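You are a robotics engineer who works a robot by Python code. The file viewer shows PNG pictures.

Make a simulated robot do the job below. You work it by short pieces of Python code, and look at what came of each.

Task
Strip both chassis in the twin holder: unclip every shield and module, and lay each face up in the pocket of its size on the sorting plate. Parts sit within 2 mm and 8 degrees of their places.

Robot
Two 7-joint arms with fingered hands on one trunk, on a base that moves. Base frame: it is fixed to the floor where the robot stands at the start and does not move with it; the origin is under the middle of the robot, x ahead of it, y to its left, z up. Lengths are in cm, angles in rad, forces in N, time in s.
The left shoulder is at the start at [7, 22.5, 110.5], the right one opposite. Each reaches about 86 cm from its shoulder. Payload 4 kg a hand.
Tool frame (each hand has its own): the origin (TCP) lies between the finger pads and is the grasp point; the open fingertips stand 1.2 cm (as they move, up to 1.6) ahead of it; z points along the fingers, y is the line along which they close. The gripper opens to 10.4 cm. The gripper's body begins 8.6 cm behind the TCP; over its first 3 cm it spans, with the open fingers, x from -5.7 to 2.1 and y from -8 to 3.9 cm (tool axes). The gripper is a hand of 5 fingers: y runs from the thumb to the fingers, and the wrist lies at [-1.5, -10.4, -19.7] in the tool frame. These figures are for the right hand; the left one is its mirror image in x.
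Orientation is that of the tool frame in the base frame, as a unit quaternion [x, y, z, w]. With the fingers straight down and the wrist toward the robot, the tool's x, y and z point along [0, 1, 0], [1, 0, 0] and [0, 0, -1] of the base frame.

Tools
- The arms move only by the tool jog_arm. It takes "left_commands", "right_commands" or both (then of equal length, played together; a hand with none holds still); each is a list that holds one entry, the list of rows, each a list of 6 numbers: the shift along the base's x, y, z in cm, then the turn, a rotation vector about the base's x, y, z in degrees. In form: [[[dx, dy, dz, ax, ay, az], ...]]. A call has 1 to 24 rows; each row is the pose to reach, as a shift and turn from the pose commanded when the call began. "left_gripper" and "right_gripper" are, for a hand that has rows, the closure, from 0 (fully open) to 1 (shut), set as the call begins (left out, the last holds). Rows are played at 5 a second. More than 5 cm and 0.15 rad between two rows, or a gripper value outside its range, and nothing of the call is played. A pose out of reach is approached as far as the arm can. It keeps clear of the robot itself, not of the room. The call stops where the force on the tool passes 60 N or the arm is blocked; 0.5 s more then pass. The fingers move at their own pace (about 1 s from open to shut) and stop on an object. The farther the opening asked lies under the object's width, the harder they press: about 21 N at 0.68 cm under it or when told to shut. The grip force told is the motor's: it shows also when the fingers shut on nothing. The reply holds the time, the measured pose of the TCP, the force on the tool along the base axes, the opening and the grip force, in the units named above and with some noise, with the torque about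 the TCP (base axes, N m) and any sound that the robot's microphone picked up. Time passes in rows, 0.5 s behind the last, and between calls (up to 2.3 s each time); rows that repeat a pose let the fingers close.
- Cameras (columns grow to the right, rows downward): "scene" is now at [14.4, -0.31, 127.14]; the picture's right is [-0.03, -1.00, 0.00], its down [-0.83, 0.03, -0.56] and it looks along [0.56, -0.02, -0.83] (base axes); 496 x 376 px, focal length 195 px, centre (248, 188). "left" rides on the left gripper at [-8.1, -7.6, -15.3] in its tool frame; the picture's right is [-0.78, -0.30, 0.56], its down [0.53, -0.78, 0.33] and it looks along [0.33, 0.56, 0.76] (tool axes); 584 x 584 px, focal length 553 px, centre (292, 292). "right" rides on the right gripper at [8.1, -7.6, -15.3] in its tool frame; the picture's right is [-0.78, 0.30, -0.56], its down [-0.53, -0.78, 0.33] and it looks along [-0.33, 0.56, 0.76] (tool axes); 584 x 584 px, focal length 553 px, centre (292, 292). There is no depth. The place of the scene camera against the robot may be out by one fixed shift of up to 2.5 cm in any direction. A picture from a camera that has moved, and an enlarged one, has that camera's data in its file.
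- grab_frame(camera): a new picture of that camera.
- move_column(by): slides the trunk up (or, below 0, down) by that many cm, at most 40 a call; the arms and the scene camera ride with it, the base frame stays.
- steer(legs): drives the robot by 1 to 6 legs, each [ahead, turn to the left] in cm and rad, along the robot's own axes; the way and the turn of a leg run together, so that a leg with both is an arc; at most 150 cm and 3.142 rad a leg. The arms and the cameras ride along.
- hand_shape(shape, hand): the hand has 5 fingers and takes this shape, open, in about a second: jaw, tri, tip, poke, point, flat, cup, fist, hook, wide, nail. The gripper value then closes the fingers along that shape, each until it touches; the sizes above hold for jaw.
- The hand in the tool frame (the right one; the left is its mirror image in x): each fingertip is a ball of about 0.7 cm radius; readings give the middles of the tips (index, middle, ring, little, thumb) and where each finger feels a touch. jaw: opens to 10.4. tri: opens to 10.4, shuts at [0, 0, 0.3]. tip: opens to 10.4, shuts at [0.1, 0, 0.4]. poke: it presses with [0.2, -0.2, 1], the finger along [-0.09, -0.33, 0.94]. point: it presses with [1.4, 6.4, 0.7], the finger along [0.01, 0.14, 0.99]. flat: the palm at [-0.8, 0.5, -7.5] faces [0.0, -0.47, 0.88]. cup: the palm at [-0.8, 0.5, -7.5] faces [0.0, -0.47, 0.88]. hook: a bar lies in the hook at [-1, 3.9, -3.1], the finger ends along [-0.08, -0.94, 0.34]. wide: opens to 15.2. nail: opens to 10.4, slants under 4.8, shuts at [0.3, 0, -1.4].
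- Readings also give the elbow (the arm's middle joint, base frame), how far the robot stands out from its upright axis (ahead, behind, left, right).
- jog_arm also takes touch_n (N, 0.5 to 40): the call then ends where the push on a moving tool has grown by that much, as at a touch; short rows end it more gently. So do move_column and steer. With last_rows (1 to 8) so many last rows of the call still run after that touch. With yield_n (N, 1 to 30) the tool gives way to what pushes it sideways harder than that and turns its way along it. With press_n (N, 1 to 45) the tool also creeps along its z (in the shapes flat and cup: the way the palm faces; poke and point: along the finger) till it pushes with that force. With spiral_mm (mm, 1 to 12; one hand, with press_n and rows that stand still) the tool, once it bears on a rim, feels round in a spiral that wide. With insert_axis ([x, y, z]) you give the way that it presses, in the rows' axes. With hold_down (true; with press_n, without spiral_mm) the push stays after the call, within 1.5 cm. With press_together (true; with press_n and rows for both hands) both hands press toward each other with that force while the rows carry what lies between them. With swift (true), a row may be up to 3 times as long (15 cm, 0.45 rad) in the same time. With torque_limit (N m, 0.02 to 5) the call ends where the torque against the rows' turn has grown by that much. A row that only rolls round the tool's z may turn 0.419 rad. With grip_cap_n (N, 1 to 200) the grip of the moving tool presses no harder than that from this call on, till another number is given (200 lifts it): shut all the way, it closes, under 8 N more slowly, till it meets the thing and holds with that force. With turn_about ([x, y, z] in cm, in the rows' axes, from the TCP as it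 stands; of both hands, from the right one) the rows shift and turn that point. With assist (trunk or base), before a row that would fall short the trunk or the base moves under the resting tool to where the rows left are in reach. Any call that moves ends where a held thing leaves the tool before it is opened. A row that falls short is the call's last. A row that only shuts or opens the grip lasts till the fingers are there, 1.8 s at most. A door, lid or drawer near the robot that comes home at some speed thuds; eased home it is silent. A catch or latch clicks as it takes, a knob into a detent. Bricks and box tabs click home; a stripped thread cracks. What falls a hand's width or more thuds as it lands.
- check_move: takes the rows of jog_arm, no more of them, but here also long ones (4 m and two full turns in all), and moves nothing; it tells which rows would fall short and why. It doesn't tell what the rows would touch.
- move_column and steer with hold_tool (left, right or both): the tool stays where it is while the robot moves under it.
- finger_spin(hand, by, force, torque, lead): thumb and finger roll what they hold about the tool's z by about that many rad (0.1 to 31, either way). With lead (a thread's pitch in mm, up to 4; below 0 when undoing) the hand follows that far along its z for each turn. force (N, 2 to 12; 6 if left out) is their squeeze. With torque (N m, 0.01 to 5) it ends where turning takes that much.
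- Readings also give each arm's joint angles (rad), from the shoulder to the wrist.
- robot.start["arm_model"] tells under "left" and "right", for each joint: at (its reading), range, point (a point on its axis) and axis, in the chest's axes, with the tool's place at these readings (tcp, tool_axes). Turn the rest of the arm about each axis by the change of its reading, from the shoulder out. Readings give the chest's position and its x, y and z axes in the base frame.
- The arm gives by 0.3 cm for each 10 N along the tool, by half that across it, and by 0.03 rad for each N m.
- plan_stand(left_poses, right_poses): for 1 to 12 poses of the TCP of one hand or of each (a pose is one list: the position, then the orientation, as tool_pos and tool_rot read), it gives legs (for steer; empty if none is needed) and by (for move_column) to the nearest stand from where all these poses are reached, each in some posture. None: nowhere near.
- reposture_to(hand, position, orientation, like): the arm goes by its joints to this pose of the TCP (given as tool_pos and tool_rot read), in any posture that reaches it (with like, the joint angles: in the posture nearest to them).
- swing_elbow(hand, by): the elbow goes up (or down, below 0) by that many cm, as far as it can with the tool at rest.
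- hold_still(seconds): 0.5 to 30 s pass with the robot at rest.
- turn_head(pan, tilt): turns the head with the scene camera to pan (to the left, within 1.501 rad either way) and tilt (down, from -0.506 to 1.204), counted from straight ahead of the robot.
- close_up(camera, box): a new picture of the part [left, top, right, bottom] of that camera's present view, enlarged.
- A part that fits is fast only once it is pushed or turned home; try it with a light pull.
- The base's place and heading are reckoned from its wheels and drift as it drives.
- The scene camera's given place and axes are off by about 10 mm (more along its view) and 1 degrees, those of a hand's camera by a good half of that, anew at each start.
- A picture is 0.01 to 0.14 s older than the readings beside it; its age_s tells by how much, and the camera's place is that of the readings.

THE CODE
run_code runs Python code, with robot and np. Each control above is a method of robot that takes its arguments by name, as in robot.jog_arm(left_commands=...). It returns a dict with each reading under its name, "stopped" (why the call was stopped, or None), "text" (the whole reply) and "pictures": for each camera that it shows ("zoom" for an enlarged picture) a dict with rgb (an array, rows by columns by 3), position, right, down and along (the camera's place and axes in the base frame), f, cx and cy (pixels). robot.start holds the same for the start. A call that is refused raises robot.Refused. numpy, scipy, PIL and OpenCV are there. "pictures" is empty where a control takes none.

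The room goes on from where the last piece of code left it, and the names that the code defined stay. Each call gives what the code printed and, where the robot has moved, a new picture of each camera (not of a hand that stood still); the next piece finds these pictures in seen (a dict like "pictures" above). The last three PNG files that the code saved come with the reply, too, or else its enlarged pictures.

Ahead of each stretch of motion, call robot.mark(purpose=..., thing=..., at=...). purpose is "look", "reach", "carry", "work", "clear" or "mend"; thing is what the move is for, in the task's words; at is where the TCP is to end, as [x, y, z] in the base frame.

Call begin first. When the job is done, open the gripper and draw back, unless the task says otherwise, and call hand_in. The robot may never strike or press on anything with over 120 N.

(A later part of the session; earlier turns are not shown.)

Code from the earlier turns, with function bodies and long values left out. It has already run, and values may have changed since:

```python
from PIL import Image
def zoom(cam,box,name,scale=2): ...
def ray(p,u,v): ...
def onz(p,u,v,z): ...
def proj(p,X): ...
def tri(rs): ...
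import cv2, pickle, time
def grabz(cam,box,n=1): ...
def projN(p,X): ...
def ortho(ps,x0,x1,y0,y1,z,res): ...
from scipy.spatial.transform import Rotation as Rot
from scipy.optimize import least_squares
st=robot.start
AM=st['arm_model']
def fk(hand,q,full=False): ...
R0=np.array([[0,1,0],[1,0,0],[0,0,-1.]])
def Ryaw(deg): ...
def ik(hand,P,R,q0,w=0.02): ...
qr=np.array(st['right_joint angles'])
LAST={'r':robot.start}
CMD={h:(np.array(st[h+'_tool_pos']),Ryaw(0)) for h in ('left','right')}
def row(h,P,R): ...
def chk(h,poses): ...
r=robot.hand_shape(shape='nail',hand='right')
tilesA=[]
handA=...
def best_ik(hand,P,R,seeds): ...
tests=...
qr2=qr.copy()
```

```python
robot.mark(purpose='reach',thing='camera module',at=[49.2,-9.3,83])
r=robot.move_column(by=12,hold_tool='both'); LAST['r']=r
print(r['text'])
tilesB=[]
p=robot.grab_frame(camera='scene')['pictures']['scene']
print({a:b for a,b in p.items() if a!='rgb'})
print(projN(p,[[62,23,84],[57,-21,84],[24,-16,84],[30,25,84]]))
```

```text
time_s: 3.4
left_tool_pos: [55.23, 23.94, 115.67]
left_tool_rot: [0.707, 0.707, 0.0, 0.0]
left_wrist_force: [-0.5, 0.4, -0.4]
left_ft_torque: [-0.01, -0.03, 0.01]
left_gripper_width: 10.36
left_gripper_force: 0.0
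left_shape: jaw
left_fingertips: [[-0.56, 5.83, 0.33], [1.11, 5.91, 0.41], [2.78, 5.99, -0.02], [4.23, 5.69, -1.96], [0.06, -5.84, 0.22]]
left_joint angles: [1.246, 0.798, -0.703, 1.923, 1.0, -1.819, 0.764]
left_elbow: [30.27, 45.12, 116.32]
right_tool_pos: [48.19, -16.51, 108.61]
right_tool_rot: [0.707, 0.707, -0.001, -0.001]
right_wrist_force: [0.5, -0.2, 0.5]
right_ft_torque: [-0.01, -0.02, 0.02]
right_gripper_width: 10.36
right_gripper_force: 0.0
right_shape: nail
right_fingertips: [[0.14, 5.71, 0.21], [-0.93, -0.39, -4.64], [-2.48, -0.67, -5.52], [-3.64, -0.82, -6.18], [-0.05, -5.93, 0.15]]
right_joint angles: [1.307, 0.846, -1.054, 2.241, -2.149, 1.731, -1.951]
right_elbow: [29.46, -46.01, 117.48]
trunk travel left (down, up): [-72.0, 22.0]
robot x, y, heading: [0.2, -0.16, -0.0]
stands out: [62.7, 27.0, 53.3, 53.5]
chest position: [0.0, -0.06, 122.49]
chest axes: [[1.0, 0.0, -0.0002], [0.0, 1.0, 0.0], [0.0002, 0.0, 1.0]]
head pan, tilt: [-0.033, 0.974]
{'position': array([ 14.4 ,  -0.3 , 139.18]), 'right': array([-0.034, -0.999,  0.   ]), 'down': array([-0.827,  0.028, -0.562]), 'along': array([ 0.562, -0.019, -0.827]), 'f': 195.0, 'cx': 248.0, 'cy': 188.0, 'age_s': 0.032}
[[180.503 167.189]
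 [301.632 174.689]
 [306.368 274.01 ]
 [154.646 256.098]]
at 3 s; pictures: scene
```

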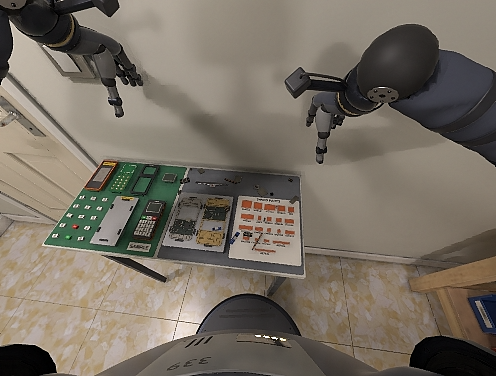

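```python
tilesB=[]
for u in (150,200,240):
    for v in (160,212):
        tilesB.append(grabz('scene',[u,v,u+82,v+62],4))
handB={'right':[grabz('right',[0,340,240,580],3)],'left':[grabz('left',[400,320,584,584],3)]}
pickle.dump((tilesB,handB,LAST['r']),open('B.pkl','wb'))
from scipy.spatial.transform import Slerp
LOG=[]
def meas(h,r=None):
    r=r or LAST['r']
    return np.array(r[h+'_tool_pos'],float),Rot.from_quat(r[h+'_tool_rot']).as_matrix()
def plan(start,wps,vmax=4.0,wmax=0.125,blend=2.0,ease=2.5,nmin=2):
    pts=[start]+list(wps)
    Ps=np.array([np.array(p,float) for p,_ in pts]);Rs=Rot.from_matrix([r for _,r in pts])
    rv=(Rs*Rs[0].inv()).as_rotvec()
    X=np.c_[Ps,rv*vmax/wmax]
    # round the corners
    path=[X[0]]
    for i in range(1,len(X)-1):
        a=X[i-1]-X[i];b=X[i+1]-X[i];la=np.linalg.norm(a[:3])+1e-9;lb=np.linalg.norm(b[:3])+1e-9
        A=X[i]+a*min(blend/la,.5);B=X[i]+b*min(blend/lb,.5)
        for t in np.linspace(0,1,12): path.append((1-t)**2*A+2*t*(1-t)*X[i]+t*t*B)
    path.append(X[-1]);path=np.array(path)
    d=np.diff(path,axis=0);ds=np.maximum(np.linalg.norm(d[:,:3],axis=1),np.linalg.norm(d[:,3:],axis=1))+1e-9
    s=np.r_[0,np.cumsum(ds)];L=s[-1]
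    n=nmin
    while True:
        k=np.arange(n)+.5
        v=np.minimum(1,np.minimum(k,n-k)/ease)*vmax
        if v.sum()>=L or n>=24: break
        n+=1
    ss=np.cumsum(v)/v.sum()*L
    Y=np.array([np.interp(ss,s,path[:,j]) for j in range(6)]).T
    return [(y[:3],(Rot.from_rotvec(y[3:]*wmax/vmax)*Rs[0]).as_matrix()) for y in Y]
def brief(h,r):
    P,R=meas(h,r)
    print('t',r['time_s'],'stop',r['stopped'],'P',P,'cmd-err',P-CMD[h][0],'rot-err',np.degrees(Rot.from_matrix(R@CMD[h][1].T).as_rotvec()).round(2),'F',r[h+'_wrist_force'],'w',r[h+'_gripper_width'],'gf',r[h+'_gripper_force'],'tips',r[h+'_fingertips'][0],r[h+'_fingertips'][4],'q',r[h+'_joint angles'])
    known=('time_s','left_','right_','trunk travel','robot x','stands out','chest ','head pan')
    for l in r['text'].split('\n'):
        if (not l.startswith(known)) or 'touch' in l or 'mean' in l: print('   |',l)
def play(h,poses,g=None,quiet=False,**kw):
    rows=[row(h,P,R) for P,R in poses]
    a={h+'_commands':[rows]}
    if g is not None:a[h+'_gripper']=float(g)
    r=robot.jog_arm(**a,**kw);LAST['r']=r
    CMD[h]=(np.array(poses[-1][0],float),poses[-1][1])
    LOG.append({k:v for k,v in r.items() if k!='pictures'})
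    if not quiet: brief(h,r)
    return r
def go(h,wps,g=None,vmax=4.0,blend=2.0,ease=2.5,check=False,**kw):
    poses=plan(CMD[h],wps,vmax=vmax,blend=blend,ease=ease)
    if check:
        t=chk(h,poses)
        if 'fall short' in t and 'would fall short' in t: print(t); raise RuntimeError('short')
    return play(h,poses,g,**kw)
def G(w): return float(np.clip(1-w/10.4,0,1))
CMD['right']=(meas('right')[0],Ryaw(0))
print(chk('right',plan(CMD['right'],[([49.0,-9.4,92.5],Ryaw(2))])))
robot.mark(purpose='reach',thing='camera module',at=[49.2,-9.3,83])
r=go('right',[([49.0,-9.4,92.5],Ryaw(2))],g=G(2.0))
print(r['text'])
```

```text
every row is in reach
right fingertips at the last pose, as now bent (base frame): [[54.7, -9.2, 92.4], [48.5, -10.4, 97.3], [48.3, -12.0, 98.1], [48.2, -13.1, 98.8], [42.9, -9.7, 92.4]]
t 5.3 stop None P [48.85 -9.38 92.55] cmd-err [-0.15  0.02  0.05] rot-err [-0.08  0.08 -0.06] F [0.6, -0.5, 0.2] w 1.95 gf 0.0 tips [0.28, 1.3, -1.62] [0.15, -1.58, -1.72] q [1.052, 0.663, -1.342, 2.112, -2.597, 1.529, -1.822]
   | right joints allow a turn about the tool's z of: [5.061, -0.873]
time_s: 5.3
left_tool_pos: [55.24, 23.94, 115.72]
left_tool_rot: [0.707, 0.707, 0.0, 0.0]
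left_wrist_force: [0.1, -0.2, -0.4]
left_ft_torque: [0.04, 0.0, 0.04]
left_gripper_width: 10.36
left_gripper_force: 0.1
left_shape: jaw
left_fingertips: [[-0.56, 5.83, 0.33], [1.11, 5.91, 0.41], [2.78, 5.99, -0.02], [4.23, 5.69, -1.96], [0.06, -5.84, 0.22]]
left_joint angles: [1.248, 0.796, -0.703, 1.922, 1.0, -1.82, 0.764]
left_elbow: [30.26, 45.4, 116.2]
right_tool_pos: [48.85, -9.38, 92.55]
right_tool_rot: [0.695, 0.719, -0.001, 0.0]
right_wrist_force: [0.6, -0.5, 0.2]
right_ft_torque: [-0.03, 0.03, 0.03]
right_gripper_width: 1.95
right_gripper_force: 0.0
right_shape: nail
right_fingertips: [[0.28, 1.3, -1.62], [-0.95, -0.35, -4.81], [-2.53, -0.68, -5.73], [-3.64, -0.77, -6.27], [0.15, -1.58, -1.72]]
right_joint angles: [1.052, 0.663, -1.342, 2.112, -2.597, 1.529, -1.822]
right_elbow: [31.03, -41.32, 109.14]
right joints allow a turn about the tool's z of: [5.061, -0.873]
trunk travel left (down, up): [-72.0, 22.0]
robot x, y, heading: [0.2, -0.16, -0.0]
stands out: [62.7, 27.0, 53.3, 48.2]
chest position: [0.0, -0.05, 122.49]
chest axes: [[1.0, 0.0, -0.0002], [0.0, 1.0, -0.0001], [0.0002, 0.0001, 1.0]]
head pan, tilt: [-0.033, 0.974]
at 5 s; pictures: scene, right, 106_zoom.png, 107_zoom.png, 108_zoom.png
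```

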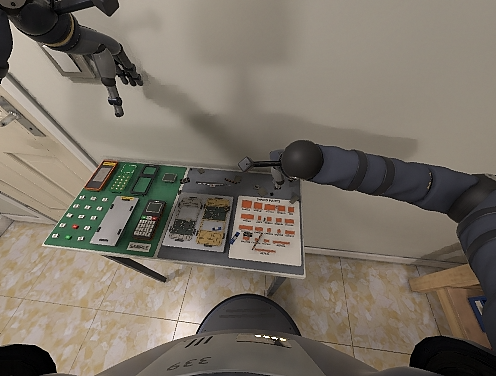

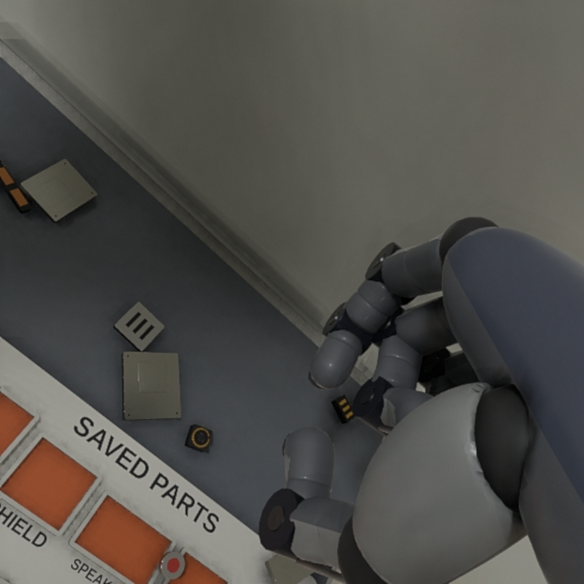

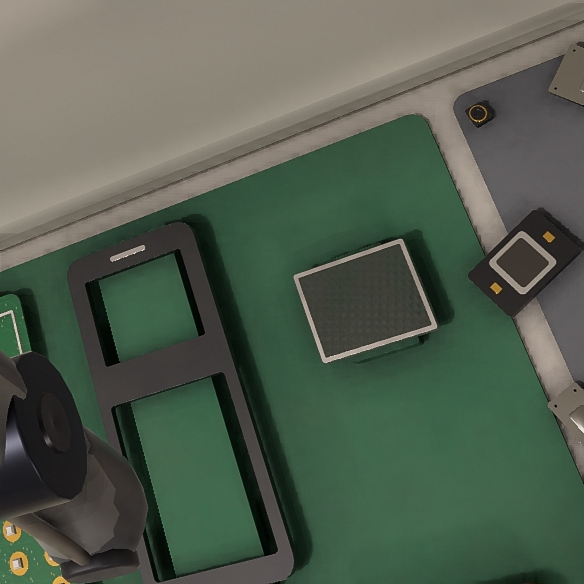

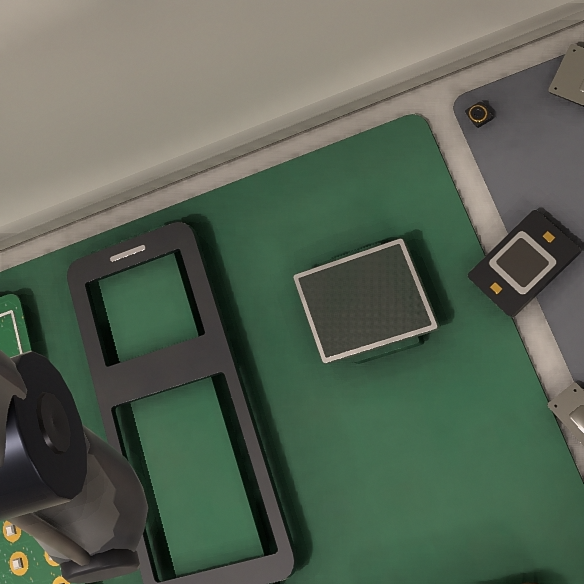

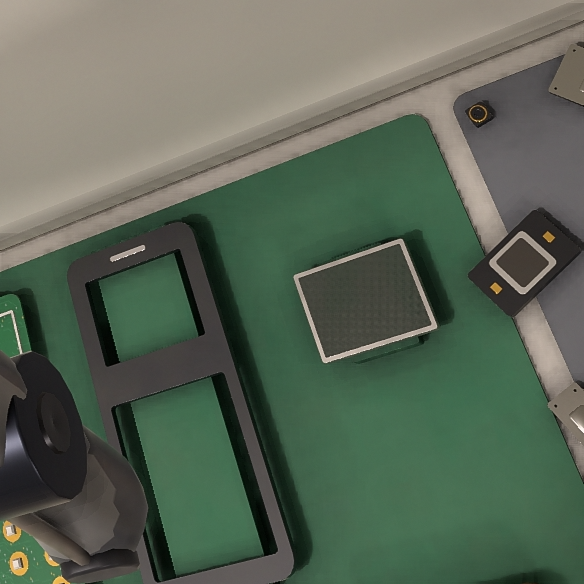

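```python
VIEWS={}
def snap(name,h,boxes):
    ps=[grabz(h,b,1) for b in boxes]
    VIEWS[name]={'h':h,'ps':ps,'P':meas(h)[0],'R':meas(h)[1],'r':{k:v for k,v in LAST['r'].items() if k!='pictures'}}
    return ps
def save(p,name,scale=1,gain=1.0,marks=None):
    a=p['rgb'] if isinstance(p,dict) else p
    a=(255*np.clip(a/255.*gain,0,1)).astype(np.uint8)
    if scale!=1:a=cv2.resize(a,None,fx=scale,fy=scale,interpolation=cv2.INTER_CUBIC)
    if marks is not None:
        a=a.copy()
        for m in marks: cv2.drawMarker(a,(int(round(m[0]*scale)),int(round(m[1]*scale))),(0,255,0),cv2.MARKER_CROSS,10,1)
    Image.fromarray(a).save(name)
a=robot.close_up(camera='right',box=[240,310,400,470])['pictures']['zoom'];b=robot.close_up(camera='right',box=[240,310,400,470])['pictures']['zoom']
print(np.abs(a['rgb'].astype(int)-b['rgb']).mean(),a['position'],b['position'],a['along'],b['along'])
ps=snap('v1','right',[[0,0,584,584],[240,320,400,480],[80,290,250,460],[0,130,130,260],[0,384,200,584]])
P,R=meas('right');tips=[P+R@np.array(LAST['r']['right_fingertips'][i]) for i in (0,4)]
save(ps[1],'a.png',1.5,1.6,projN(ps[1],tips))
save(ps[2],'b.png',1.5,1.6)
s=grabz('scene',[240,150,322,212]);save(s,'c.png',2,1.4,projN(s,tips))
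print(R.T@(ps[0]['position']-P),R.T@ps[0]['right'],R.T@ps[0]['down'],R.T@ps[0]['along'])
```

```text
0.8165140035653969 [ 41.14  -1.64 107.81] [ 41.14  -1.64 107.81] [ 0.566 -0.316 -0.761] [ 0.566 -0.316 -0.761]
[  7.976  -7.465 -15.26 ] [-0.775  0.297 -0.557] [-0.536 -0.776  0.332] [-0.334  0.556  0.761]
at 5 s; pictures: a.png, b.png, c.png
```

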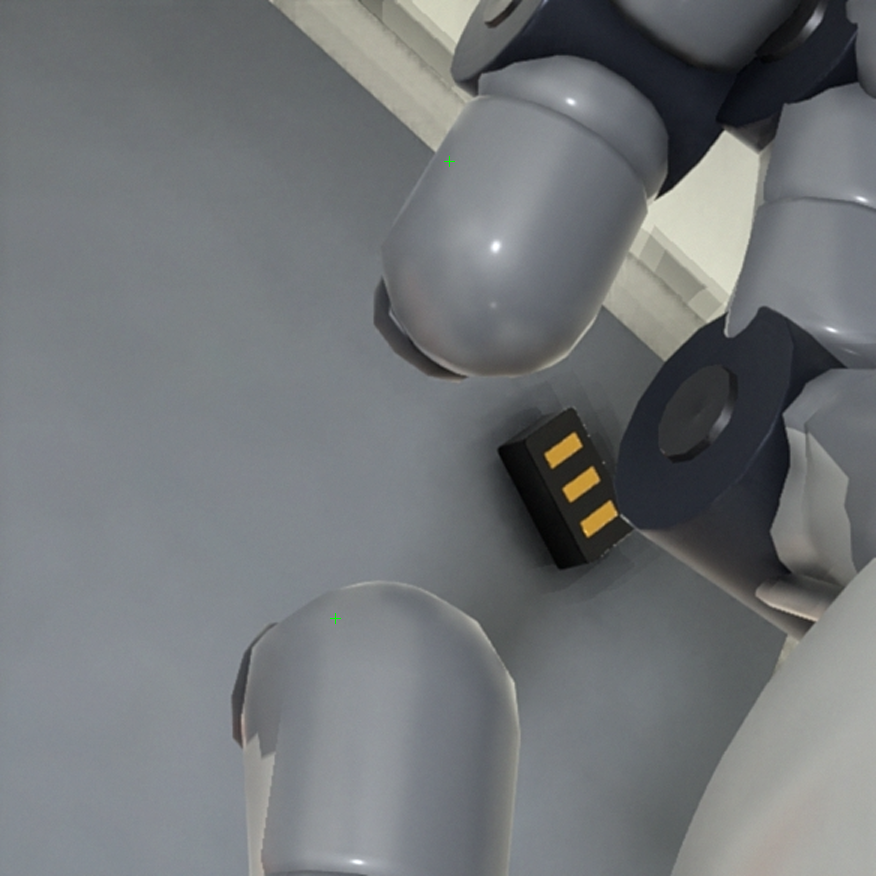

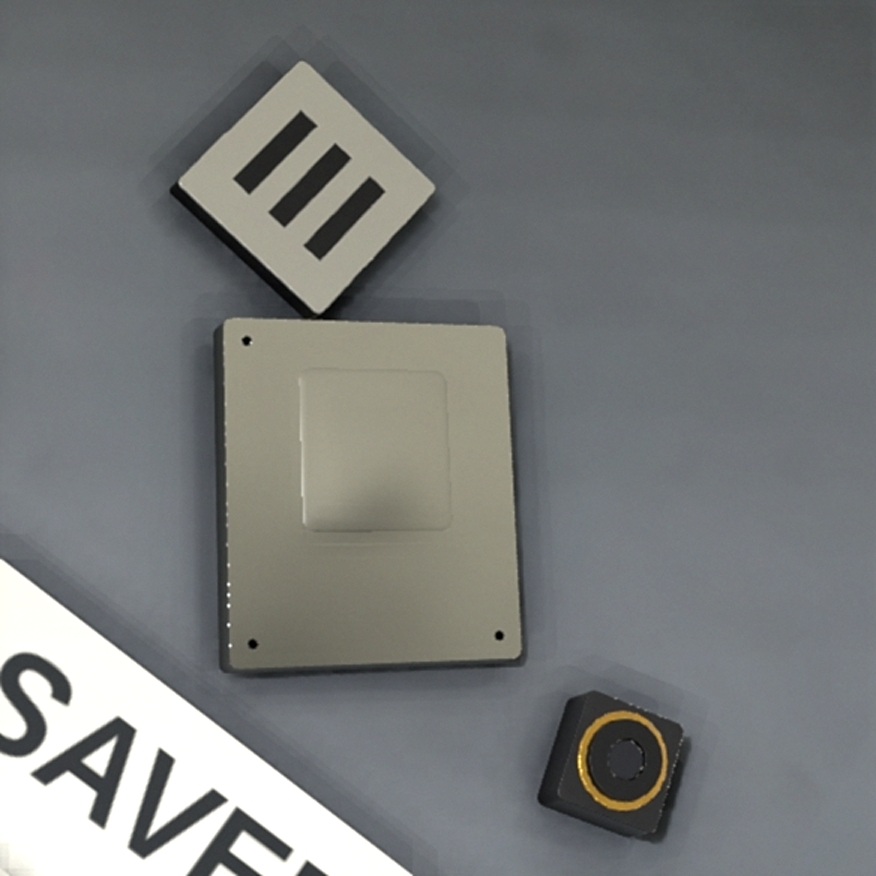

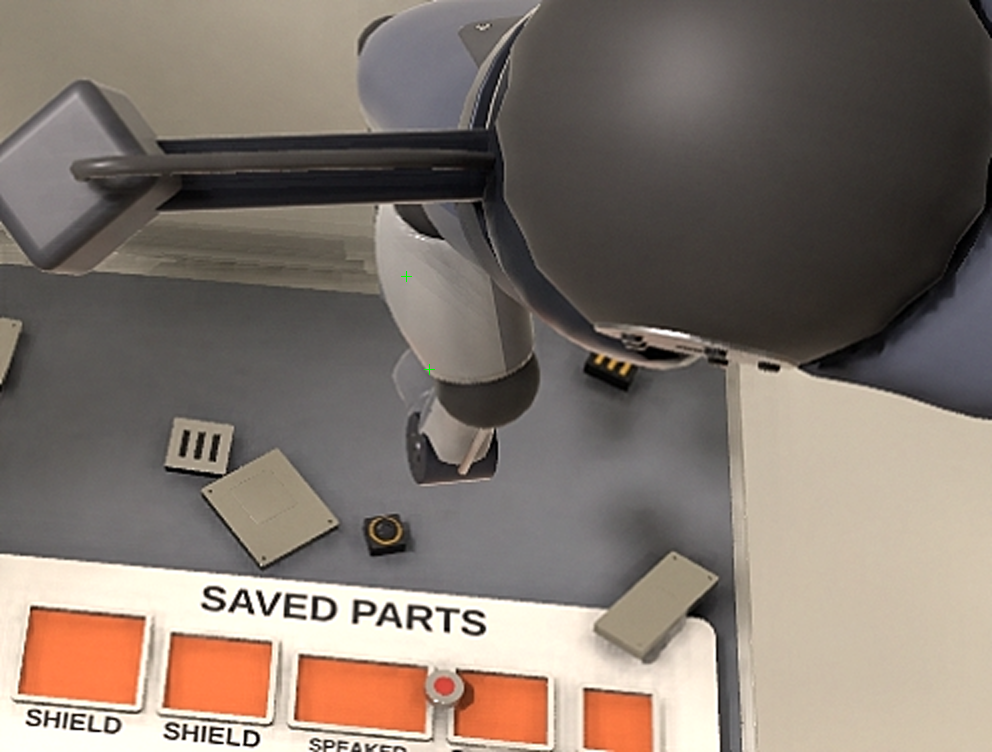

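```python
np.set_printoptions(precision=4)
def camR(p): 
    M=np.array([p['right'],p['down'],p['along']],float).T
    U,_,Vt=np.linalg.svd(M);return U@Vt
for nm,p in [('jog',LAST['r']['pictures'].get('right')),('seen',seen['right']),('zoom',ps[0]),('zoom',ps[4]),('grab',robot.grab_frame(camera='right')['pictures']['right'])]:
    if p is not None: print(nm,p['position'],p['right'],p['down'],p['along'],p['age_s'],p['f'],p['cx'],p['cy'])
g=robot.grab_frame(camera='right');print(g.keys());print(g['text'])
print([ (p['f'],p['cx'],p['cy'],p['rgb'].shape) for p in ps])
p=robot.start['pictures']['right'];P,R=meas('right',robot.start)
print(R0.T@(p['position']-P),R0.T@camR(p))
p=robot.start['pictures']['left'];P,R=meas('left',robot.start)
print(R0.T@(p['position']-P),R0.T@camR(p))
```

```text
seen [ 41.14  -1.64 107.81] [ 0.3243 -0.7639  0.5581] [-0.7579 -0.5628 -0.33  ] [ 0.5662 -0.316  -0.7613] 0.049 553.2 292.0 292.0
zoom [ 41.14  -1.64 107.81] [ 0.3243 -0.7639  0.5581] [-0.7579 -0.5628 -0.33  ] [ 0.5662 -0.316  -0.7613] 0.049 553.2 292.0 292.0
zoom [ 41.14  -1.64 107.81] [ 0.3243 -0.7639  0.5581] [-0.7579 -0.5628 -0.33  ] [ 0.5662 -0.316  -0.7613] 0.049 1615.4 852.6 -268.6
grab [ 41.14  -1.64 107.81] [ 0.3243 -0.7639  0.5581] [-0.7579 -0.5628 -0.33  ] [ 0.5662 -0.316  -0.7613] 0.049 553.2 292.0 292.0
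dict_keys(['stopped', 'text', 'taken', 'pictures'])
taken
[(553.2, 292.0, 292.0, (584, 584, 3)), (2019.2, 189.8, -102.2, (584, 584, 3)), (1900.4, 728.3, 6.9, (584, 584, 3)), (2485.2, 1311.8, 727.8, (584, 584, 3)), (1615.4, 852.6, -268.6, (584, 584, 3))]
[  8.05  -7.57 -15.36] [[-0.777  -0.5341 -0.3332]
 [ 0.2957 -0.7769  0.5558]
 [-0.5557  0.3333  0.7616]]
[ -8.17  -7.78 -15.25] [[-0.7757  0.5352  0.3343]
 [-0.2962 -0.7766  0.556 ]
 [ 0.5572  0.3323  0.761 ]]
at 5 s; pictures: none, as the robot has not moved
```

```python
np.set_printoptions(precision=3)
MC={'right':np.array([[-0.777,-0.5341,-0.3332],[0.2957,-0.7769,0.5558],[-0.5557,0.3333,0.7616]]),'left':np.array([[-0.7757,0.5352,0.3343],[-0.2962,-0.7766,0.556],[0.5572,0.3323,0.761]])}
for h in MC:
    U,_,Vt=np.linalg.svd(MC[h]);MC[h]=U@Vt
MP={'right':np.array([8.1,-7.6,-15.3]),'left':np.array([-8.1,-7.6,-15.3])}
def tcp_cam(h,p):
    R=camR(p)@MC[h].T; return np.array(p['position'])-R@MP[h],R
rB=pickle.load(open('B.pkl','rb'))[2];rA=pickle.load(open('A.pkl','rb'))[2]
for nm,h,p,r_ in [('S','right',robot.start['pictures']['right'],robot.start),('A','right',handA['right'][0],rA),('B','right',handB['right'][0],rB),('v1','right',ps[0],LAST['r']),('S','left',robot.start['pictures']['left'],robot.start),('A','left',handA['left'][0],rA),('B','left',handB['left'][0],rB),('now','left',grabz('left',[400,320,584,584]),LAST['r'])]:
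    P,R=tcp_cam(h,p);f=fk(h,np.array(r_[h+'_joint angles']))[0]+r_['chest position']
    print(nm,h,P,r_[h+'_tool_pos'],f,np.degrees(Rot.from_matrix(R@R0.T).as_rotvec()))
VIEWS['sA']={'h':'scene','ps':tilesA};VIEWS['sB']={'h':'scene','ps':tilesB}
VIEWS['rA']={'h':'right','ps':[handA['right'][1],handA['right'][0]]}
VIEWS['lA']={'h':'left','ps':[handA['left'][1],handA['left'][0]]}
VIEWS['v1']['ps']+= [grabz('right',[0,20,200,220]),grabz('right',[100,400,284,584])]
CAL={'scene':np.zeros(6),'right':np.zeros(6),'left':np.zeros(6)}
def campose(h,p,cal=None):
    c=(cal or CAL)[h];R=camR(p)
    return np.array(p['position'])+R@c[:3],R@Rot.from_rotvec(c[3:]).as_matrix()
def fix(h,p,d=None):
    o,R=campose(h,p);q=dict(p)
    q['position']=o;q['right'],q['down'],q['along']=R[:,0],R[:,1],R[:,2];return q
def vps(name): 
    v=VIEWS[name];return [fix(v['h'],p) for p in v['ps']]
def ortho2(ps,x0,x1,y0,y1,z,res):
    xs=x1-(np.arange(int(round((x1-x0)/res)))+.5)*res; ys=y1-(np.arange(int(round((y1-y0)/res)))+.5)*res
    X,Y=np.meshgrid(xs,ys,indexing='ij'); P=np.stack([X,Y,np.full_like(X,z)],-1)
    acc=np.zeros(X.shape+(3,));W=np.zeros(X.shape)
    for p in ps:
        uv=projN(p,P).astype(np.float32);h,w=p['rgb'].shape[:2]
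        wt=np.clip(np.minimum(np.minimum(uv[...,0],w-uv[...,0]),np.minimum(uv[...,1],h-uv[...,1]))-2,0,15)*(p['f']/1000)**4
        if wt.max()<=0: continue
        src=p['rgb']
        sc=res*p['f']/np.linalg.norm(P[P.shape[0]//2,P.shape[1]//2]-p['position'])
        if sc>1.5: src=cv2.GaussianBlur(src,(0,0),sc*0.4)
        im=cv2.remap(src,uv[...,0]-.5,uv[...,1]-.5,cv2.INTER_CUBIC)
        acc+=im*wt[...,None];W+=wt
    return (acc/np.maximum(W,1e-9)[...,None]).astype(np.uint8)
save(ortho2(vps('v1'),40,62,-20,6,84,0.03),'a.png',1,1.4)
save(ortho2(vps('sA'),40,62,-20,6,84,0.03),'b.png',1,1.2)
save(ortho2(vps('sB'),40,62,-20,6,84,0.03),'c.png',1,1.2)
```

```text
S right [ 48.14  -16.701 108.72 ] [48.11, -16.65, 108.66] [ 48.151 -16.753 108.824] [-0.002  0.002  0.001]
A right [ 48.129 -16.706 108.723] [48.1, -16.65, 108.67] [ 48.154 -16.756 108.826] [-0.009 -0.012 -0.026]
B right [ 48.16  -16.604 108.598] [48.19, -16.51, 108.61] [ 48.056 -16.628 108.582] [-0.106  0.052 -0.04 ]
v1 right [49.001 -9.52  92.527] [48.85, -9.38, 92.55] [48.923 -9.518 92.477] [-0.214  0.095  2.051]
S left [ 55.05  23.87 115.66] [55.23, 23.94, 115.71] [ 55.157  23.89  115.906] [ 0.001  0.002 -0.001]
A left [ 55.039  23.87  115.66 ] [55.22, 23.94, 115.71] [ 55.157  23.88  115.906] [ 0.002  0.005 -0.005]
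B left [ 55.051  23.874 115.618] [55.23, 23.94, 115.67] [ 55.091  23.918 115.672] [0.008 0.024 0.017]
now left [ 55.057  23.877 115.667] [55.24, 23.94, 115.72] [ 55.11   23.867 115.752] [-0.01   0.013 -0.005]
at 5 s; pictures: a.png, b.png, c.png
```

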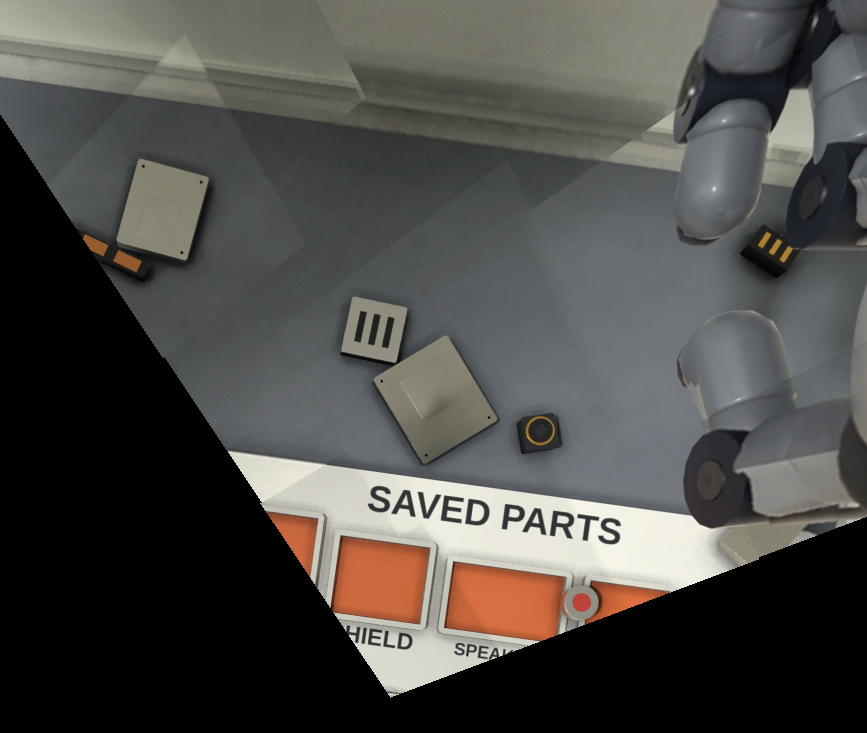

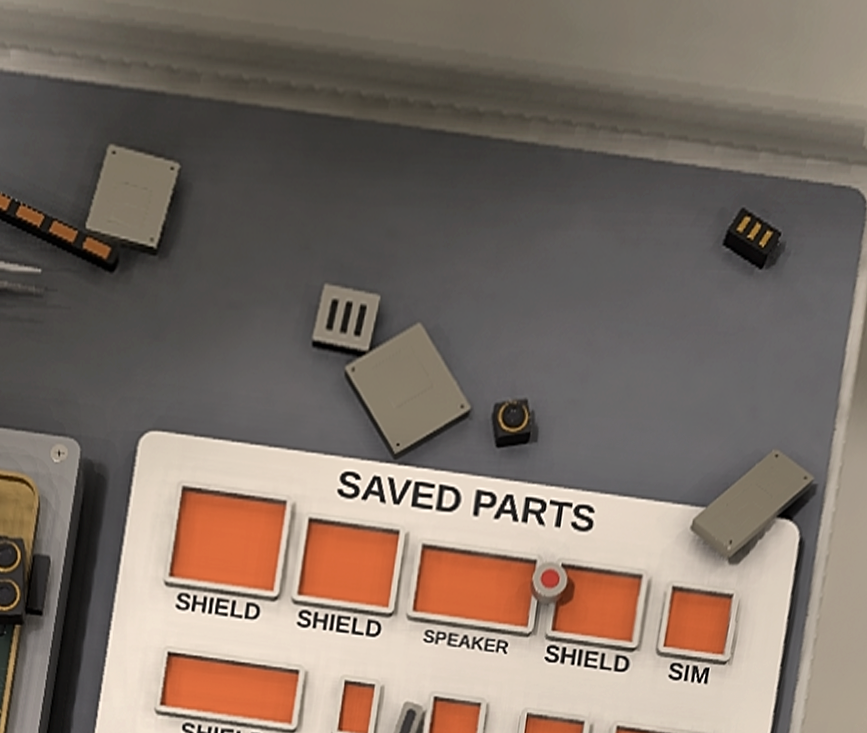

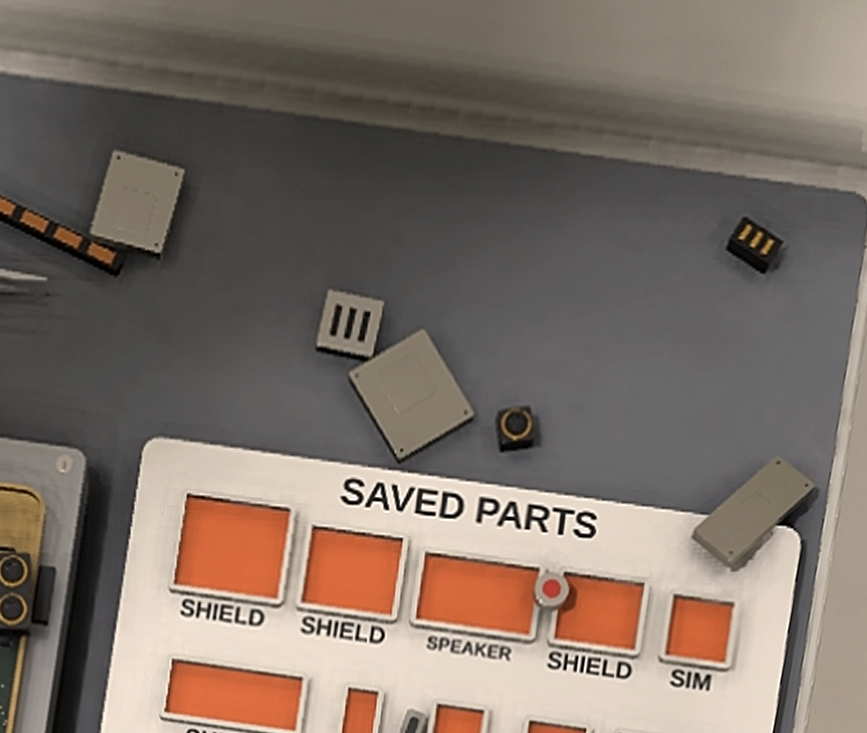

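```python
def c0(r_,c_): return np.array([66-r_*0.04,26-c_*0.04])   # first map pixel -> xy at z=84
LM={}
def addlm(name,xy,hs,kind,ref='sA',z=84.0):
    p=vps(ref)[0];X=np.array([xy[0],xy[1],z])
    d=np.array([p['right'],p['down'],p['along']])@(X-p['position'])
    LM[name]={'X':X,'hs':hs,'kind':kind,'ref':ref,'obs':{ref:d/np.linalg.norm(d)},'alive':True}
labels=[(664,556,30),(755,569,30),(850,581,30),(941,595,30),(1017,605,14),(667,654,30),(762,667,22),(842,676,22),(909,686,30),(989,699,30),(640,738,14),(738,751,16),(826,762,30),(899,773,30),(980,784,30),(654,818,30),(801,839,30),(905,854,30),(785,905,30)]
k=0
for c_,r_,hw in labels:
    offs=(-hw*0.55,hw*0.55) if hw>20 else (0,)
    for o in offs:
        addlm('t%d'%k,c0(r_+o*0.14,c_+o),(0.3,0.6),'text');k+=1
for c_ in (775,810,845,880,925):
    addlm('t%d'%k,c0(477+(c_-850)*0.14,c_),(0.55,0.7),'text');k+=1
for nm,c_,r_,hs in [('sim',760,337,.65),('cam10',885,413,.42),('jack',1066,271,.45),('mot13',913,534,.35),('spk3',133,246,1.0),('cam1',172,122,.35),('aer6a',573,289,.4),('aer6b',522,261,.4),('mot5',379,313,.4),('spk15',672,757,.5),('scr1',133,382,.35),('scr2',545,440,.35),('scr3',67,809,.35),('scr4',480,870,.35),('dual1',505,516,.5),('dual2',504,546,.5),('sh9a',766,378,.2),('sh9b',800,434,.2),('sh9c',847,403,.2),('sh7a',586,215,.2),('sh7b',631,226,.2),('sh7c',615,282,.2),('sh12a',1084,444,.2),('sh12b',1105,465,.2),('sh2a',239,137,.2),('sh2b',268,116,.2)]:
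    addlm(nm,c0(r_,c_),(hs,hs),'free')
def patch(ps,X,hx,hy,res):
    nx=int(round(hx/res));ny=int(round(hy/res))
    return ortho2(ps,X[0]-nx*res,X[0]+nx*res,X[1]-ny*res,X[1]+ny*res,X[2],res)
def visible(ps,X,m=8):
    for p in ps:
        if (X-p['position'])@p['along']<=0: continue
        u=projN(p,X);h,w=p['rgb'].shape[:2]
        if m<u[0]<w-m and m<u[1]<h-m: return True
    return False
def refX(L):
    p=vps(L['ref'])[0];d=np.array([p['right'],p['down'],p['along']]).T@L['obs'][L['ref']]
    return p['position']+d*(L['X'][2]-p['position'][2])/d[2]
def match(view,search=0.3,thr=0.8,names=None,shift=(0,0),res=0.02):
    ps=vps(view);out={}
    for nm,L in LM.items():
        if L['ref']==view or (names and nm not in names) or (not L['alive'] and not names): continue
        Xr=refX(L);X=L['X']+np.array([shift[0],shift[1],0])
        if not visible(ps,X): continue
        hx,hy=L['hs']
        T=cv2.cvtColor(patch(vps(L['ref']),Xr,hx,hy,res),cv2.COLOR_RGB2GRAY).astype(np.float32)
        I=cv2.cvtColor(patch(ps,X,hx+search,hy+search,res),cv2.COLOR_RGB2GRAY).astype(np.float32)
        T=cv2.GaussianBlur(T,(0,0),1.0);I=cv2.GaussianBlur(I,(0,0),1.0)
        C=cv2.matchTemplate(I,T,cv2.TM_CCOEFF_NORMED);i,j=np.unravel_index(C.argmax(),C.shape)
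        L['obs'].pop(view,None)
        if C[i,j]<thr or i in(0,C.shape[0]-1) or j in(0,C.shape[1]-1): continue
        di=.5*(C[i-1,j]-C[i+1,j])/(C[i-1,j]-2*C[i,j]+C[i+1,j]);dj=.5*(C[i,j-1]-C[i,j+1])/(C[i,j-1]-2*C[i,j]+C[i,j+1])
        Y=X-np.array([(i+di-(C.shape[0]-1)/2)*res,(j+dj-(C.shape[1]-1)/2)*res,0])
        p=ps[0];d=np.array([p['right'],p['down'],p['along']])@(Y-p['position'])
        L['obs'][view]=d/np.linalg.norm(d);out[nm]=(Y-L['X'])[:2].round(3).tolist()+[round(float(C[i,j]),2)]
    return out
print(match('sB',0.4,shift=(-.15,-.1)))
print(match('v1',0.5,shift=(-.45,-.85)))
print(match('rA',0.9,shift=(-.3,-.5)))
print(match('lA',0.9))
```

```text
{'t0': [-0.188, -0.131, 0.96], 't1': [-0.19, -0.124, 0.97], 't2': [-0.192, -0.112, 0.96], 't3': [-0.196, -0.108, 0.96], 't4': [-0.196, -0.1, 0.92], 't5': [-0.196, -0.093, 0.9], 't6': [-0.198, -0.072, 0.94], 't7': [-0.201, -0.068, 0.96], 't8': [-0.203, -0.055, 0.93], 't9': [-0.177, -0.132, 0.95], 't10': [-0.179, -0.123, 0.96], 't11': [-0.184, -0.11, 0.96], 't12': [-0.185, -0.108, 0.97], 't13': [-0.186, -0.095, 0.97], 't14': [-0.185, -0.092, 0.96], 't15': [-0.184, -0.073, 0.94], 't16': [-0.188, -0.072, 0.96], 't17': [-0.188, -0.067, 0.95], 't18': [-0.194, -0.055, 0.93], 't19': [-0.167, -0.136, 0.96], 't20': [-0.165, -0.111, 0.96], 't21': [-0.17, -0.101, 0.97], 't22': [-0.17, -0.095, 0.96], 't23': [-0.172, -0.081, 0.96], 't24': [-0.174, -0.074, 0.98], 't25': [-0.174, -0.068, 0.97], 't26': [-0.174, -0.054, 0.95], 't27': [-0.155, -0.137, 0.97], 't28': [-0.157, -0.127, 0.96], 't29': [-0.155, -0.105, 0.96], 't30': [-0.154, -0.1, 0.95], 't31': [-0.156, -0.077, 0.97], 't32': [-0.154, -0.074, 0.97], 't33': [-0.143, -0.106, 0.96], 't34': [-0.144, -0.1, 0.98], 't35': [-0.202, -0.108, 0.98], 't36': [-0.207, -0.103, 0.99], 't37':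 [-0.208, -0.099, 0.99], 't38': [-0.212, -0.087, 0.98], 't39': [-0.215, -0.077, 0.98], 'sim': [-0.172, -0.116, 0.99], 'cam10': [-0.21, -0.091, 0.93], 'jack': [-0.25, -0.054, 0.97], 'mot13': [-0.293, -0.046, 0.98], 'spk3': [-0.155, -0.167, 0.96], 'cam1': [-0.138, -0.163, 0.92], 'aer6a': [-0.172, -0.133, 0.96], 'aer6b': [-0.169, -0.137, 0.95], 'mot5': [-0.204, -0.171, 0.95], 'spk15': [-0.224, -0.137, 0.97], 'scr3': [-0.207, -0.288, 0.82], 'scr4': [-0.19, -0.173, 0.84], 'dual1': [-0.439, -0.207, 0.93], 'dual2': [-0.425, -0.209, 0.94], 'sh9a': [-0.18, -0.122, 0.95], 'sh9b': [-0.165, -0.114, 0.98], 'sh9c': [-0.179, -0.103, 0.97], 'sh7a': [-0.162, -0.142, 0.95], 'sh7b': [-0.175, -0.139, 0.97], 'sh7c': [-0.165, -0.145, 0.96], 'sh12a': [-0.205, -0.052, 0.95], 'sh2a': [-0.139, -0.158, 0.96], 'sh2b': [-0.136, -0.154, 0.92]}
{'t3': [-0.388, -0.946, 0.97], 't4': [-0.372, -0.914, 0.88], 't35': [-0.424, -0.901, 0.97], 't36': [-0.417, -0.886, 0.98], 't37': [-0.413, -0.866, 0.98], 't38': [-0.409, -0.843, 0.98], 't39': [-0.404, -0.818, 0.97], 'sim': [-0.352, -0.843, 0.98], 'cam10': [-0.425, -0.812, 0.87], 'jack': [-0.47, -0.625, 0.92], 'mot13': [-0.708, -0.943, 0.98], 'aer6a': [-0.405, -0.923, 0.96], 'sh9a': [-0.35, -0.851, 0.9], 'sh9b': [-0.316, -0.854, 0.93], 'sh9c': [-0.333, -0.799, 0.88], 'sh7a': [-0.414, -0.888, 0.9], 'sh7b': [-0.413, -0.873, 0.96], 'sh7c': [-0.391, -0.904, 0.95]}
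{'t8': [-0.379, -0.648, 0.93], 'jack': [-0.562, -0.498, 0.96], 'sh12b': [-1.189, 0.152, 0.94]}
{'spk3': [0.211, -0.489, 0.9], 'sh2a': [0.365, -0.346, 0.86], 'sh2b': [-0.818, -0.279, 1.0]}
at 5 s; pictures: none, as the robot has not moved
```

```python
for n_,v_ in (('sh12b','rA'),('sh2b','lA')): LM[n_]['obs'].pop(v_,None)
def circ(pts):
    pts=np.array(pts,float);A=np.c_[2*pts,np.ones(len(pts))];s=np.linalg.lstsq(A,(pts**2).sum(1),rcond=None)[0]
    return s[:2],np.sqrt(s[2]+s[:2]@s[:2])
TIPOBS=[]
def addtip(h,p,scale,pts,tip):
    c,r_=circ(pts);c=c/scale
    d=np.array([(c[0]-p['cx'])/p['f'],(c[1]-p['cy'])/p['f'],1]);d/=np.linalg.norm(d)
    TIPOBS.append((h,d,np.array(tip,float)));print(c*scale,r_,r_/scale/p['f']*np.linalg.norm(np.array(tip)-MP[h]))
addtip('right',ps[1],1.5,[(382,265),(388,300),(410,338),(445,365),(495,377),(550,366),(585,335)],LAST['r']['right_fingertips'][0])
addtip('right',ps[1],1.5,[(378,581),(420,588),(470,617),(497,650),(515,688),(330,590),(280,622),(250,670)],LAST['r']['right_fingertips'][4])
from scipy.sparse import lil_matrix
ZP=[83.5]
DV={}
def BA(verbose=True,sv=(0.02,0.0005),views=None):
    names=[n for n,L in LM.items() if len(L['obs'])>=2]
    vs=sorted({v for n in names for v in LM[n]['obs']});vi={v:i for i,v in enumerate(vs)}
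    hs=['scene','right','left']
    x0=np.r_[np.concatenate([CAL[h] for h in hs]),ZP[0],np.zeros(6*len(vs)),np.concatenate([LM[n]['X'] for n in names])]
    ob=[(i,vi[v],d) for i,n in enumerate(names) for v,d in LM[n]['obs'].items()]
    oi=np.array([o[0] for o in ob]);ov=np.array([o[1] for o in ob]);od=np.array([o[2] for o in ob])
    vR=np.array([camR(VIEWS[v]['ps'][0]) for v in vs]);vP=np.array([VIEWS[v]['ps'][0]['position'] for v in vs]);vh=np.array([hs.index(VIEWS[v]['h']) for v in vs])
    istext=np.array([LM[n]['kind']=='text' for n in names]);sig=np.where(istext[oi],0.008,0.02)
    pri=np.r_[[1.2]*3,[.018]*3,[.5]*3,[.011]*3,[.5]*3,[.011]*3]
    def parts(x):
        c=x[:18].reshape(3,6);dv=x[19:19+6*len(vs)].reshape(-1,6);X=x[19+6*len(vs):].reshape(-1,3)
        o=vP+np.einsum('vij,vj->vi',vR,c[vh,:3])+dv[:,:3]
        R=Rot.from_rotvec(dv[:,3:]).as_matrix()@vR@Rot.from_rotvec(c[vh,3:]).as_matrix()
        D=np.einsum('nji,nj->ni',R[ov],X[oi]-o[ov])
        e=(D[:,:2]-od[:,:2]/od[:,2:]*D[:,2:])
        et=[]
        for h,d,t in TIPOBS:
            cc=c[hs.index(h)];Dt=(MC[h]@Rot.from_rotvec(cc[3:]).as_matrix()).T@(t-MP[h]-MC[h]@cc[:3]);et+=list(Dt[:2]-d[:2]/d[2]*Dt[2])
        return c,dv,X,e,np.array(et)
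    def f(x):
        c,dv,X,e,et=parts(x);e=e/sig[:,None];e=e/(1+(e**2).sum(1,keepdims=True)/4)**.25
        return np.r_[e.ravel(),et/0.05,x[:18]/pri,(dv/np.r_[[sv[0]]*3,[sv[1]]*3]).ravel(),(X[istext,2]-x[18])/0.002]
    x=x0.copy()
    for it in range(8):
        r0=f(x);J=np.zeros((len(r0),len(x)))
        for j in range(len(x)):
            xx=x.copy();xx[j]+=1e-6;J[:,j]=(f(xx)-r0)/1e-6
        Hh=J.T@J+1e-6*np.eye(len(x));dx=-np.linalg.solve(Hh,J.T@r0);x+=dx
        if np.abs(dx).max()<1e-3:break
    c,dv,X,e,et=parts(x);sd=np.sqrt(np.diag(np.linalg.inv(Hh)))
    for i,h in enumerate(hs):CAL[h]=c[i].copy()
    ZP[0]=x[18]
    for i,n in enumerate(names):LM[n]['X']=X[i].copy()
    for v in vs:DV[v]=dv[vi[v]].copy()
    if verbose:
        for i,h in enumerate(hs):print(h,c[i,:3],np.degrees(c[i,3:]),'sd',sd[6*i:6*i+3],np.degrees(sd[6*i+3:6*i+6]))
        print('plate z',x[18],sd[18],'tip res',et)
        for v in vs[-12:] if views is None else views:
            m=ov==vi[v];print(v,m.sum(),'rms %.4f'%np.sqrt((e[m]**2).mean()),dv[vi[v],:3],np.degrees(dv[vi[v],3:]))
        print('bad',[(names[oi[k]],vs[ov[k]],e[k].round(2).tolist()) for k in range(len(e)) if np.linalg.norm(e[k])>0.07])
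BA()
for v in ('sB','v1','rA','lA'): print(v,len(match(v,0.3)))
BA()
for n,L in LM.items():
    if L['kind']!='text':print(n,L['X'],list(L['obs']))
```

```text
[496.709 262.928] 114.68584814685279 0.6852484610250394
[378.615 720.394] 138.8291094600345 0.7722563800306066
scene [ 0.066 -0.462  0.491] [ 0.037 -0.467 -0.264] sd [0.359 0.199 0.324] [0.175 0.3   0.376]
right [-0.118 -0.603  0.009] [ 0.067 -0.054 -0.195] sd [0.092 0.158 0.307] [0.429 0.261 0.361]
left [-0.05   0.074 -0.015] [-0.082 -0.046  0.062] sd [0.398 0.389 0.456] [0.494 0.447 0.575]
plate z 84.37150965665037 0.28250448899735214 tip res [-0.025 -0.018  0.022  0.011]
lA 2 rms 0.3301 [-0.  0.  0.] [0. 0. 0.]
rA 2 rms 0.6036 [-0.001 -0.001  0.   ] [-0.001  0.001 -0.   ]
sA 63 rms 0.0080 [ 0.002 -0.001  0.   ] [-0.001 -0.008 -0.017]
sB 63 rms 0.0932 [-0.002  0.001 -0.   ] [0.001 0.008 0.018]
v1 18 rms 0.6455 [ 0.     0.001 -0.   ] [ 0.001 -0.    -0.   ]
bad [('t0', 'sB', [-0.07, -0.12]), ('t1', 'sB', [-0.07, -0.12]), ('t2', 'sB', [-0.07, -0.12]), ('t3', 'sB', [-0.07, -0.12]), ('t3', 'v1', [-0.57, -0.75]), ('t4', 'sB', [-0.06, -0.12]), ('t4', 'v1', [-0.54, -0.73]), ('t5', 'sB', [-0.06, -0.12]), ('t6', 'sB', [-0.06, -0.12]), ('t7', 'sB', [-0.06, -0.12]), ('t8', 'sB', [-0.05, -0.12]), ('t8', 'rA', [-0.44, -0.71]), ('t9', 'sB', [-0.07, -0.12]), ('t10', 'sB', [-0.07, -0.12]), ('t11', 'sB', [-0.07, -0.12]), ('t12', 'sB', [-0.07, -0.12]), ('t13', 'sB', [-0.06, -0.12]), ('t14', 'sB', [-0.06, -0.12]), ('t15', 'sB', [-0.06, -0.12]), ('t16', 'sB', [-0.06, -0.12]), ('t17', 'sB', [-0.06, -0.12]), ('t18', 'sB', [-0.05, -0.12]), ('t19', 'sB', [-0.08, -0.12]), ('t20', 'sB', [-0.07, -0.12]), ('t21', 'sB', [-0.07, -0.12]), ('t22', 'sB', [-0.07, -0.12]), ('t23', 'sB', [-0.06, -0.12]), ('t24', 'sB', [-0.06, -0.12]), ('t25', 'sB',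 [-0.06, -0.12]), ('t26', 'sB', [-0.05, -0.12]), ('t27', 'sB', [-0.08, -0.12]), ('t28', 'sB', [-0.08, -0.12]), ('t29', 'sB', [-0.07, -0.11]), ('t30', 'sB', [-0.07, -0.11]), ('t31', 'sB', [-0.06, -0.11]), ('t32', 'sB', [-0.06, -0.11]), ('t33', 'sB', [-0.07, -0.11]), ('t34', 'sB', [-0.07, -0.11]), ('t35', 'sB', [-0.06, -0.11]), ('t35', 'v1', [-0.52, -0.78]), ('t36', 'sB', [-0.06, -0.12]), ('t36', 'v1', [-0.51, -0.77]), ('t37', 'sB', [-0.06, -0.12]), ('t37', 'v1', [-0.49, -0.76]), ('t38', 'sB', [-0.06, -0.12]), ('t38', 'v1', [-0.48, -0.75]), ('t39', 'sB', [-0.06, -0.12]), ('t39', 'v1', [-0.46, -0.74]), ('sim', 'sB', [-0.06, -0.06]), ('sim', 'v1', [-0.53, -0.67]), ('cam10', 'sB', [-0.06, -0.09]), ('cam10', 'v1', [-0.46, -0.71]), ('jack', 'sB', [-0.05, -0.14]), ('jack', 'v1', [-0.36, -0.78]), ('jack', 'rA', [-0.28, -0.82]), ('mot13', 'sB', [-0.05, -0.19]), ('mot13', 'v1', [-0.43, -1.05]), ('spk3', 'lA', [-0.3, 0.38]), ('aer6a', 'sB', [-0.05, -0.06]), ('aer6a', 'v1', [-0.61, -0.78]), ('spk15', 'sB', [-0.08, -0.09]), ('scr3', 'sB', [-0.11, -0.15]), ('scr4', 'sB', [-0.05, -0.07]), ('dual1', 'sB', [-0.11, -0.29]), ('dual2', 'sB', [-0.11, -0.27]), ('sh9a', 'sB', [-0.06, -0.07]), ('sh9a', 'v1', [-0.53, -0.67]), ('sh9b', 'sB', [-0.06, -0.06]), ('sh9b', 'v1', [-0.54, -0.63]), ('sh9c', 'sB', [-0.06, -0.07]), ('sh9c', 'v1', [-0.49, -0.63]), ('sh7a', 'v1', [-0.57, -0.77]), ('sh7b', 'sB', [-0.05, -0.05]), ('sh7b', 'v1', [-0.55, -0.75]), ('sh7c', 'sB', [-0.06, -0.05]), ('sh7c', 'v1', [-0.59, -0.75]), ('sh12a', 'sB', [-0.05, -0.09]), ('sh2a', 'lA', [-0.15, 0.42])]
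sB 61
v1 1
rA 1
lA 0
scene [-0.032 -0.565 -0.226] [ 0.143 -0.371  0.274] sd [0.644 0.234 0.493] [0.162 0.514 0.746]
right [-0.081 -0.528  0.024] [ 0.298 -0.172 -0.172] sd [0.176 0.195 0.323] [0.58  0.568 0.571]
left [-0.  0. -0.] [-0. -0.  0.] sd [0.5 0.5 0.5] [0.63 0.63 0.63]
plate z 85.38643151210955 0.4202530732529195 tip res [-0.022 -0.018  0.021  0.011]
rA 1 rms 0.0047 [ 0.  0. -0.] [ 0. -0.  0.]
sA 62 rms 0.0467 [0.002 0.    0.   ] [ 0.002 -0.006 -0.015]
sB 61 rms 0.0322 [-0.002 -0.     0.   ] [-0.001  0.006  0.015]
v1 1 rms 0.0024 [-0. -0. -0.] [-0.  0. -0.]
bad [('sh12b', 'sA', [0.36, 0.37])]
sim [52.246 -3.994 85.406] ['sA', 'sB']
cam10 [49.111 -8.859 85.543] ['sA', 'sB']
jack [ 54.645 -15.923  85.514] ['sA', 'sB']
mot13 [44.053 -9.831 86.   ] ['sA', 'sB']
spk3 [55.983 20.698 85.449] ['sA', 'sB']
cam1 [60.963 19.192 85.366] ['sA', 'sB']
aer6a [54.192  3.349 85.408] ['sA', 'sB', 'v1']
aer6b [55.296  5.357 85.423] ['sA', 'sB']
mot5 [53.069 10.922 85.666] ['sA', 'sB']
spk15 [35.296 -0.53  86.334] ['sA', 'sB']
scr1 [50.72 20.68 84.  ] ['sA']
scr2 [48.4  4.2 84. ] ['sA']
scr3 [33.482 22.893 86.151] ['sA', 'sB']
scr4 [30.895  6.815 86.552] ['sA', 'sB']
dual1 [45.411  6.024 84.762] ['sA']
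dual2 [44.193  6.044 84.82 ] ['sA']
sh9a [50.593 -4.228 85.451] ['sA', 'sB']
sh9b [48.464 -5.569 85.35 ] ['sA', 'sB']
sh9c [49.641 -7.403 85.387] ['sA', 'sB']
sh7a [57.175  2.84  85.337] ['sA', 'sB']
sh7b [56.68   1.065 85.382] ['sA', 'sB']
sh7c [54.495  1.695 85.364] ['sA', 'sB']
sh12a [ 47.953 -16.653  85.406] ['sA', 'sB']
sh12b [ 47.326 -18.09   84.525] ['sA', 'rA']
sh2a [60.354 16.543 85.358] ['sA', 'sB']
sh2b [61.236 15.417 85.301] ['sA', 'sB']
at 5 s; pictures: none, as the robot has not moved
```

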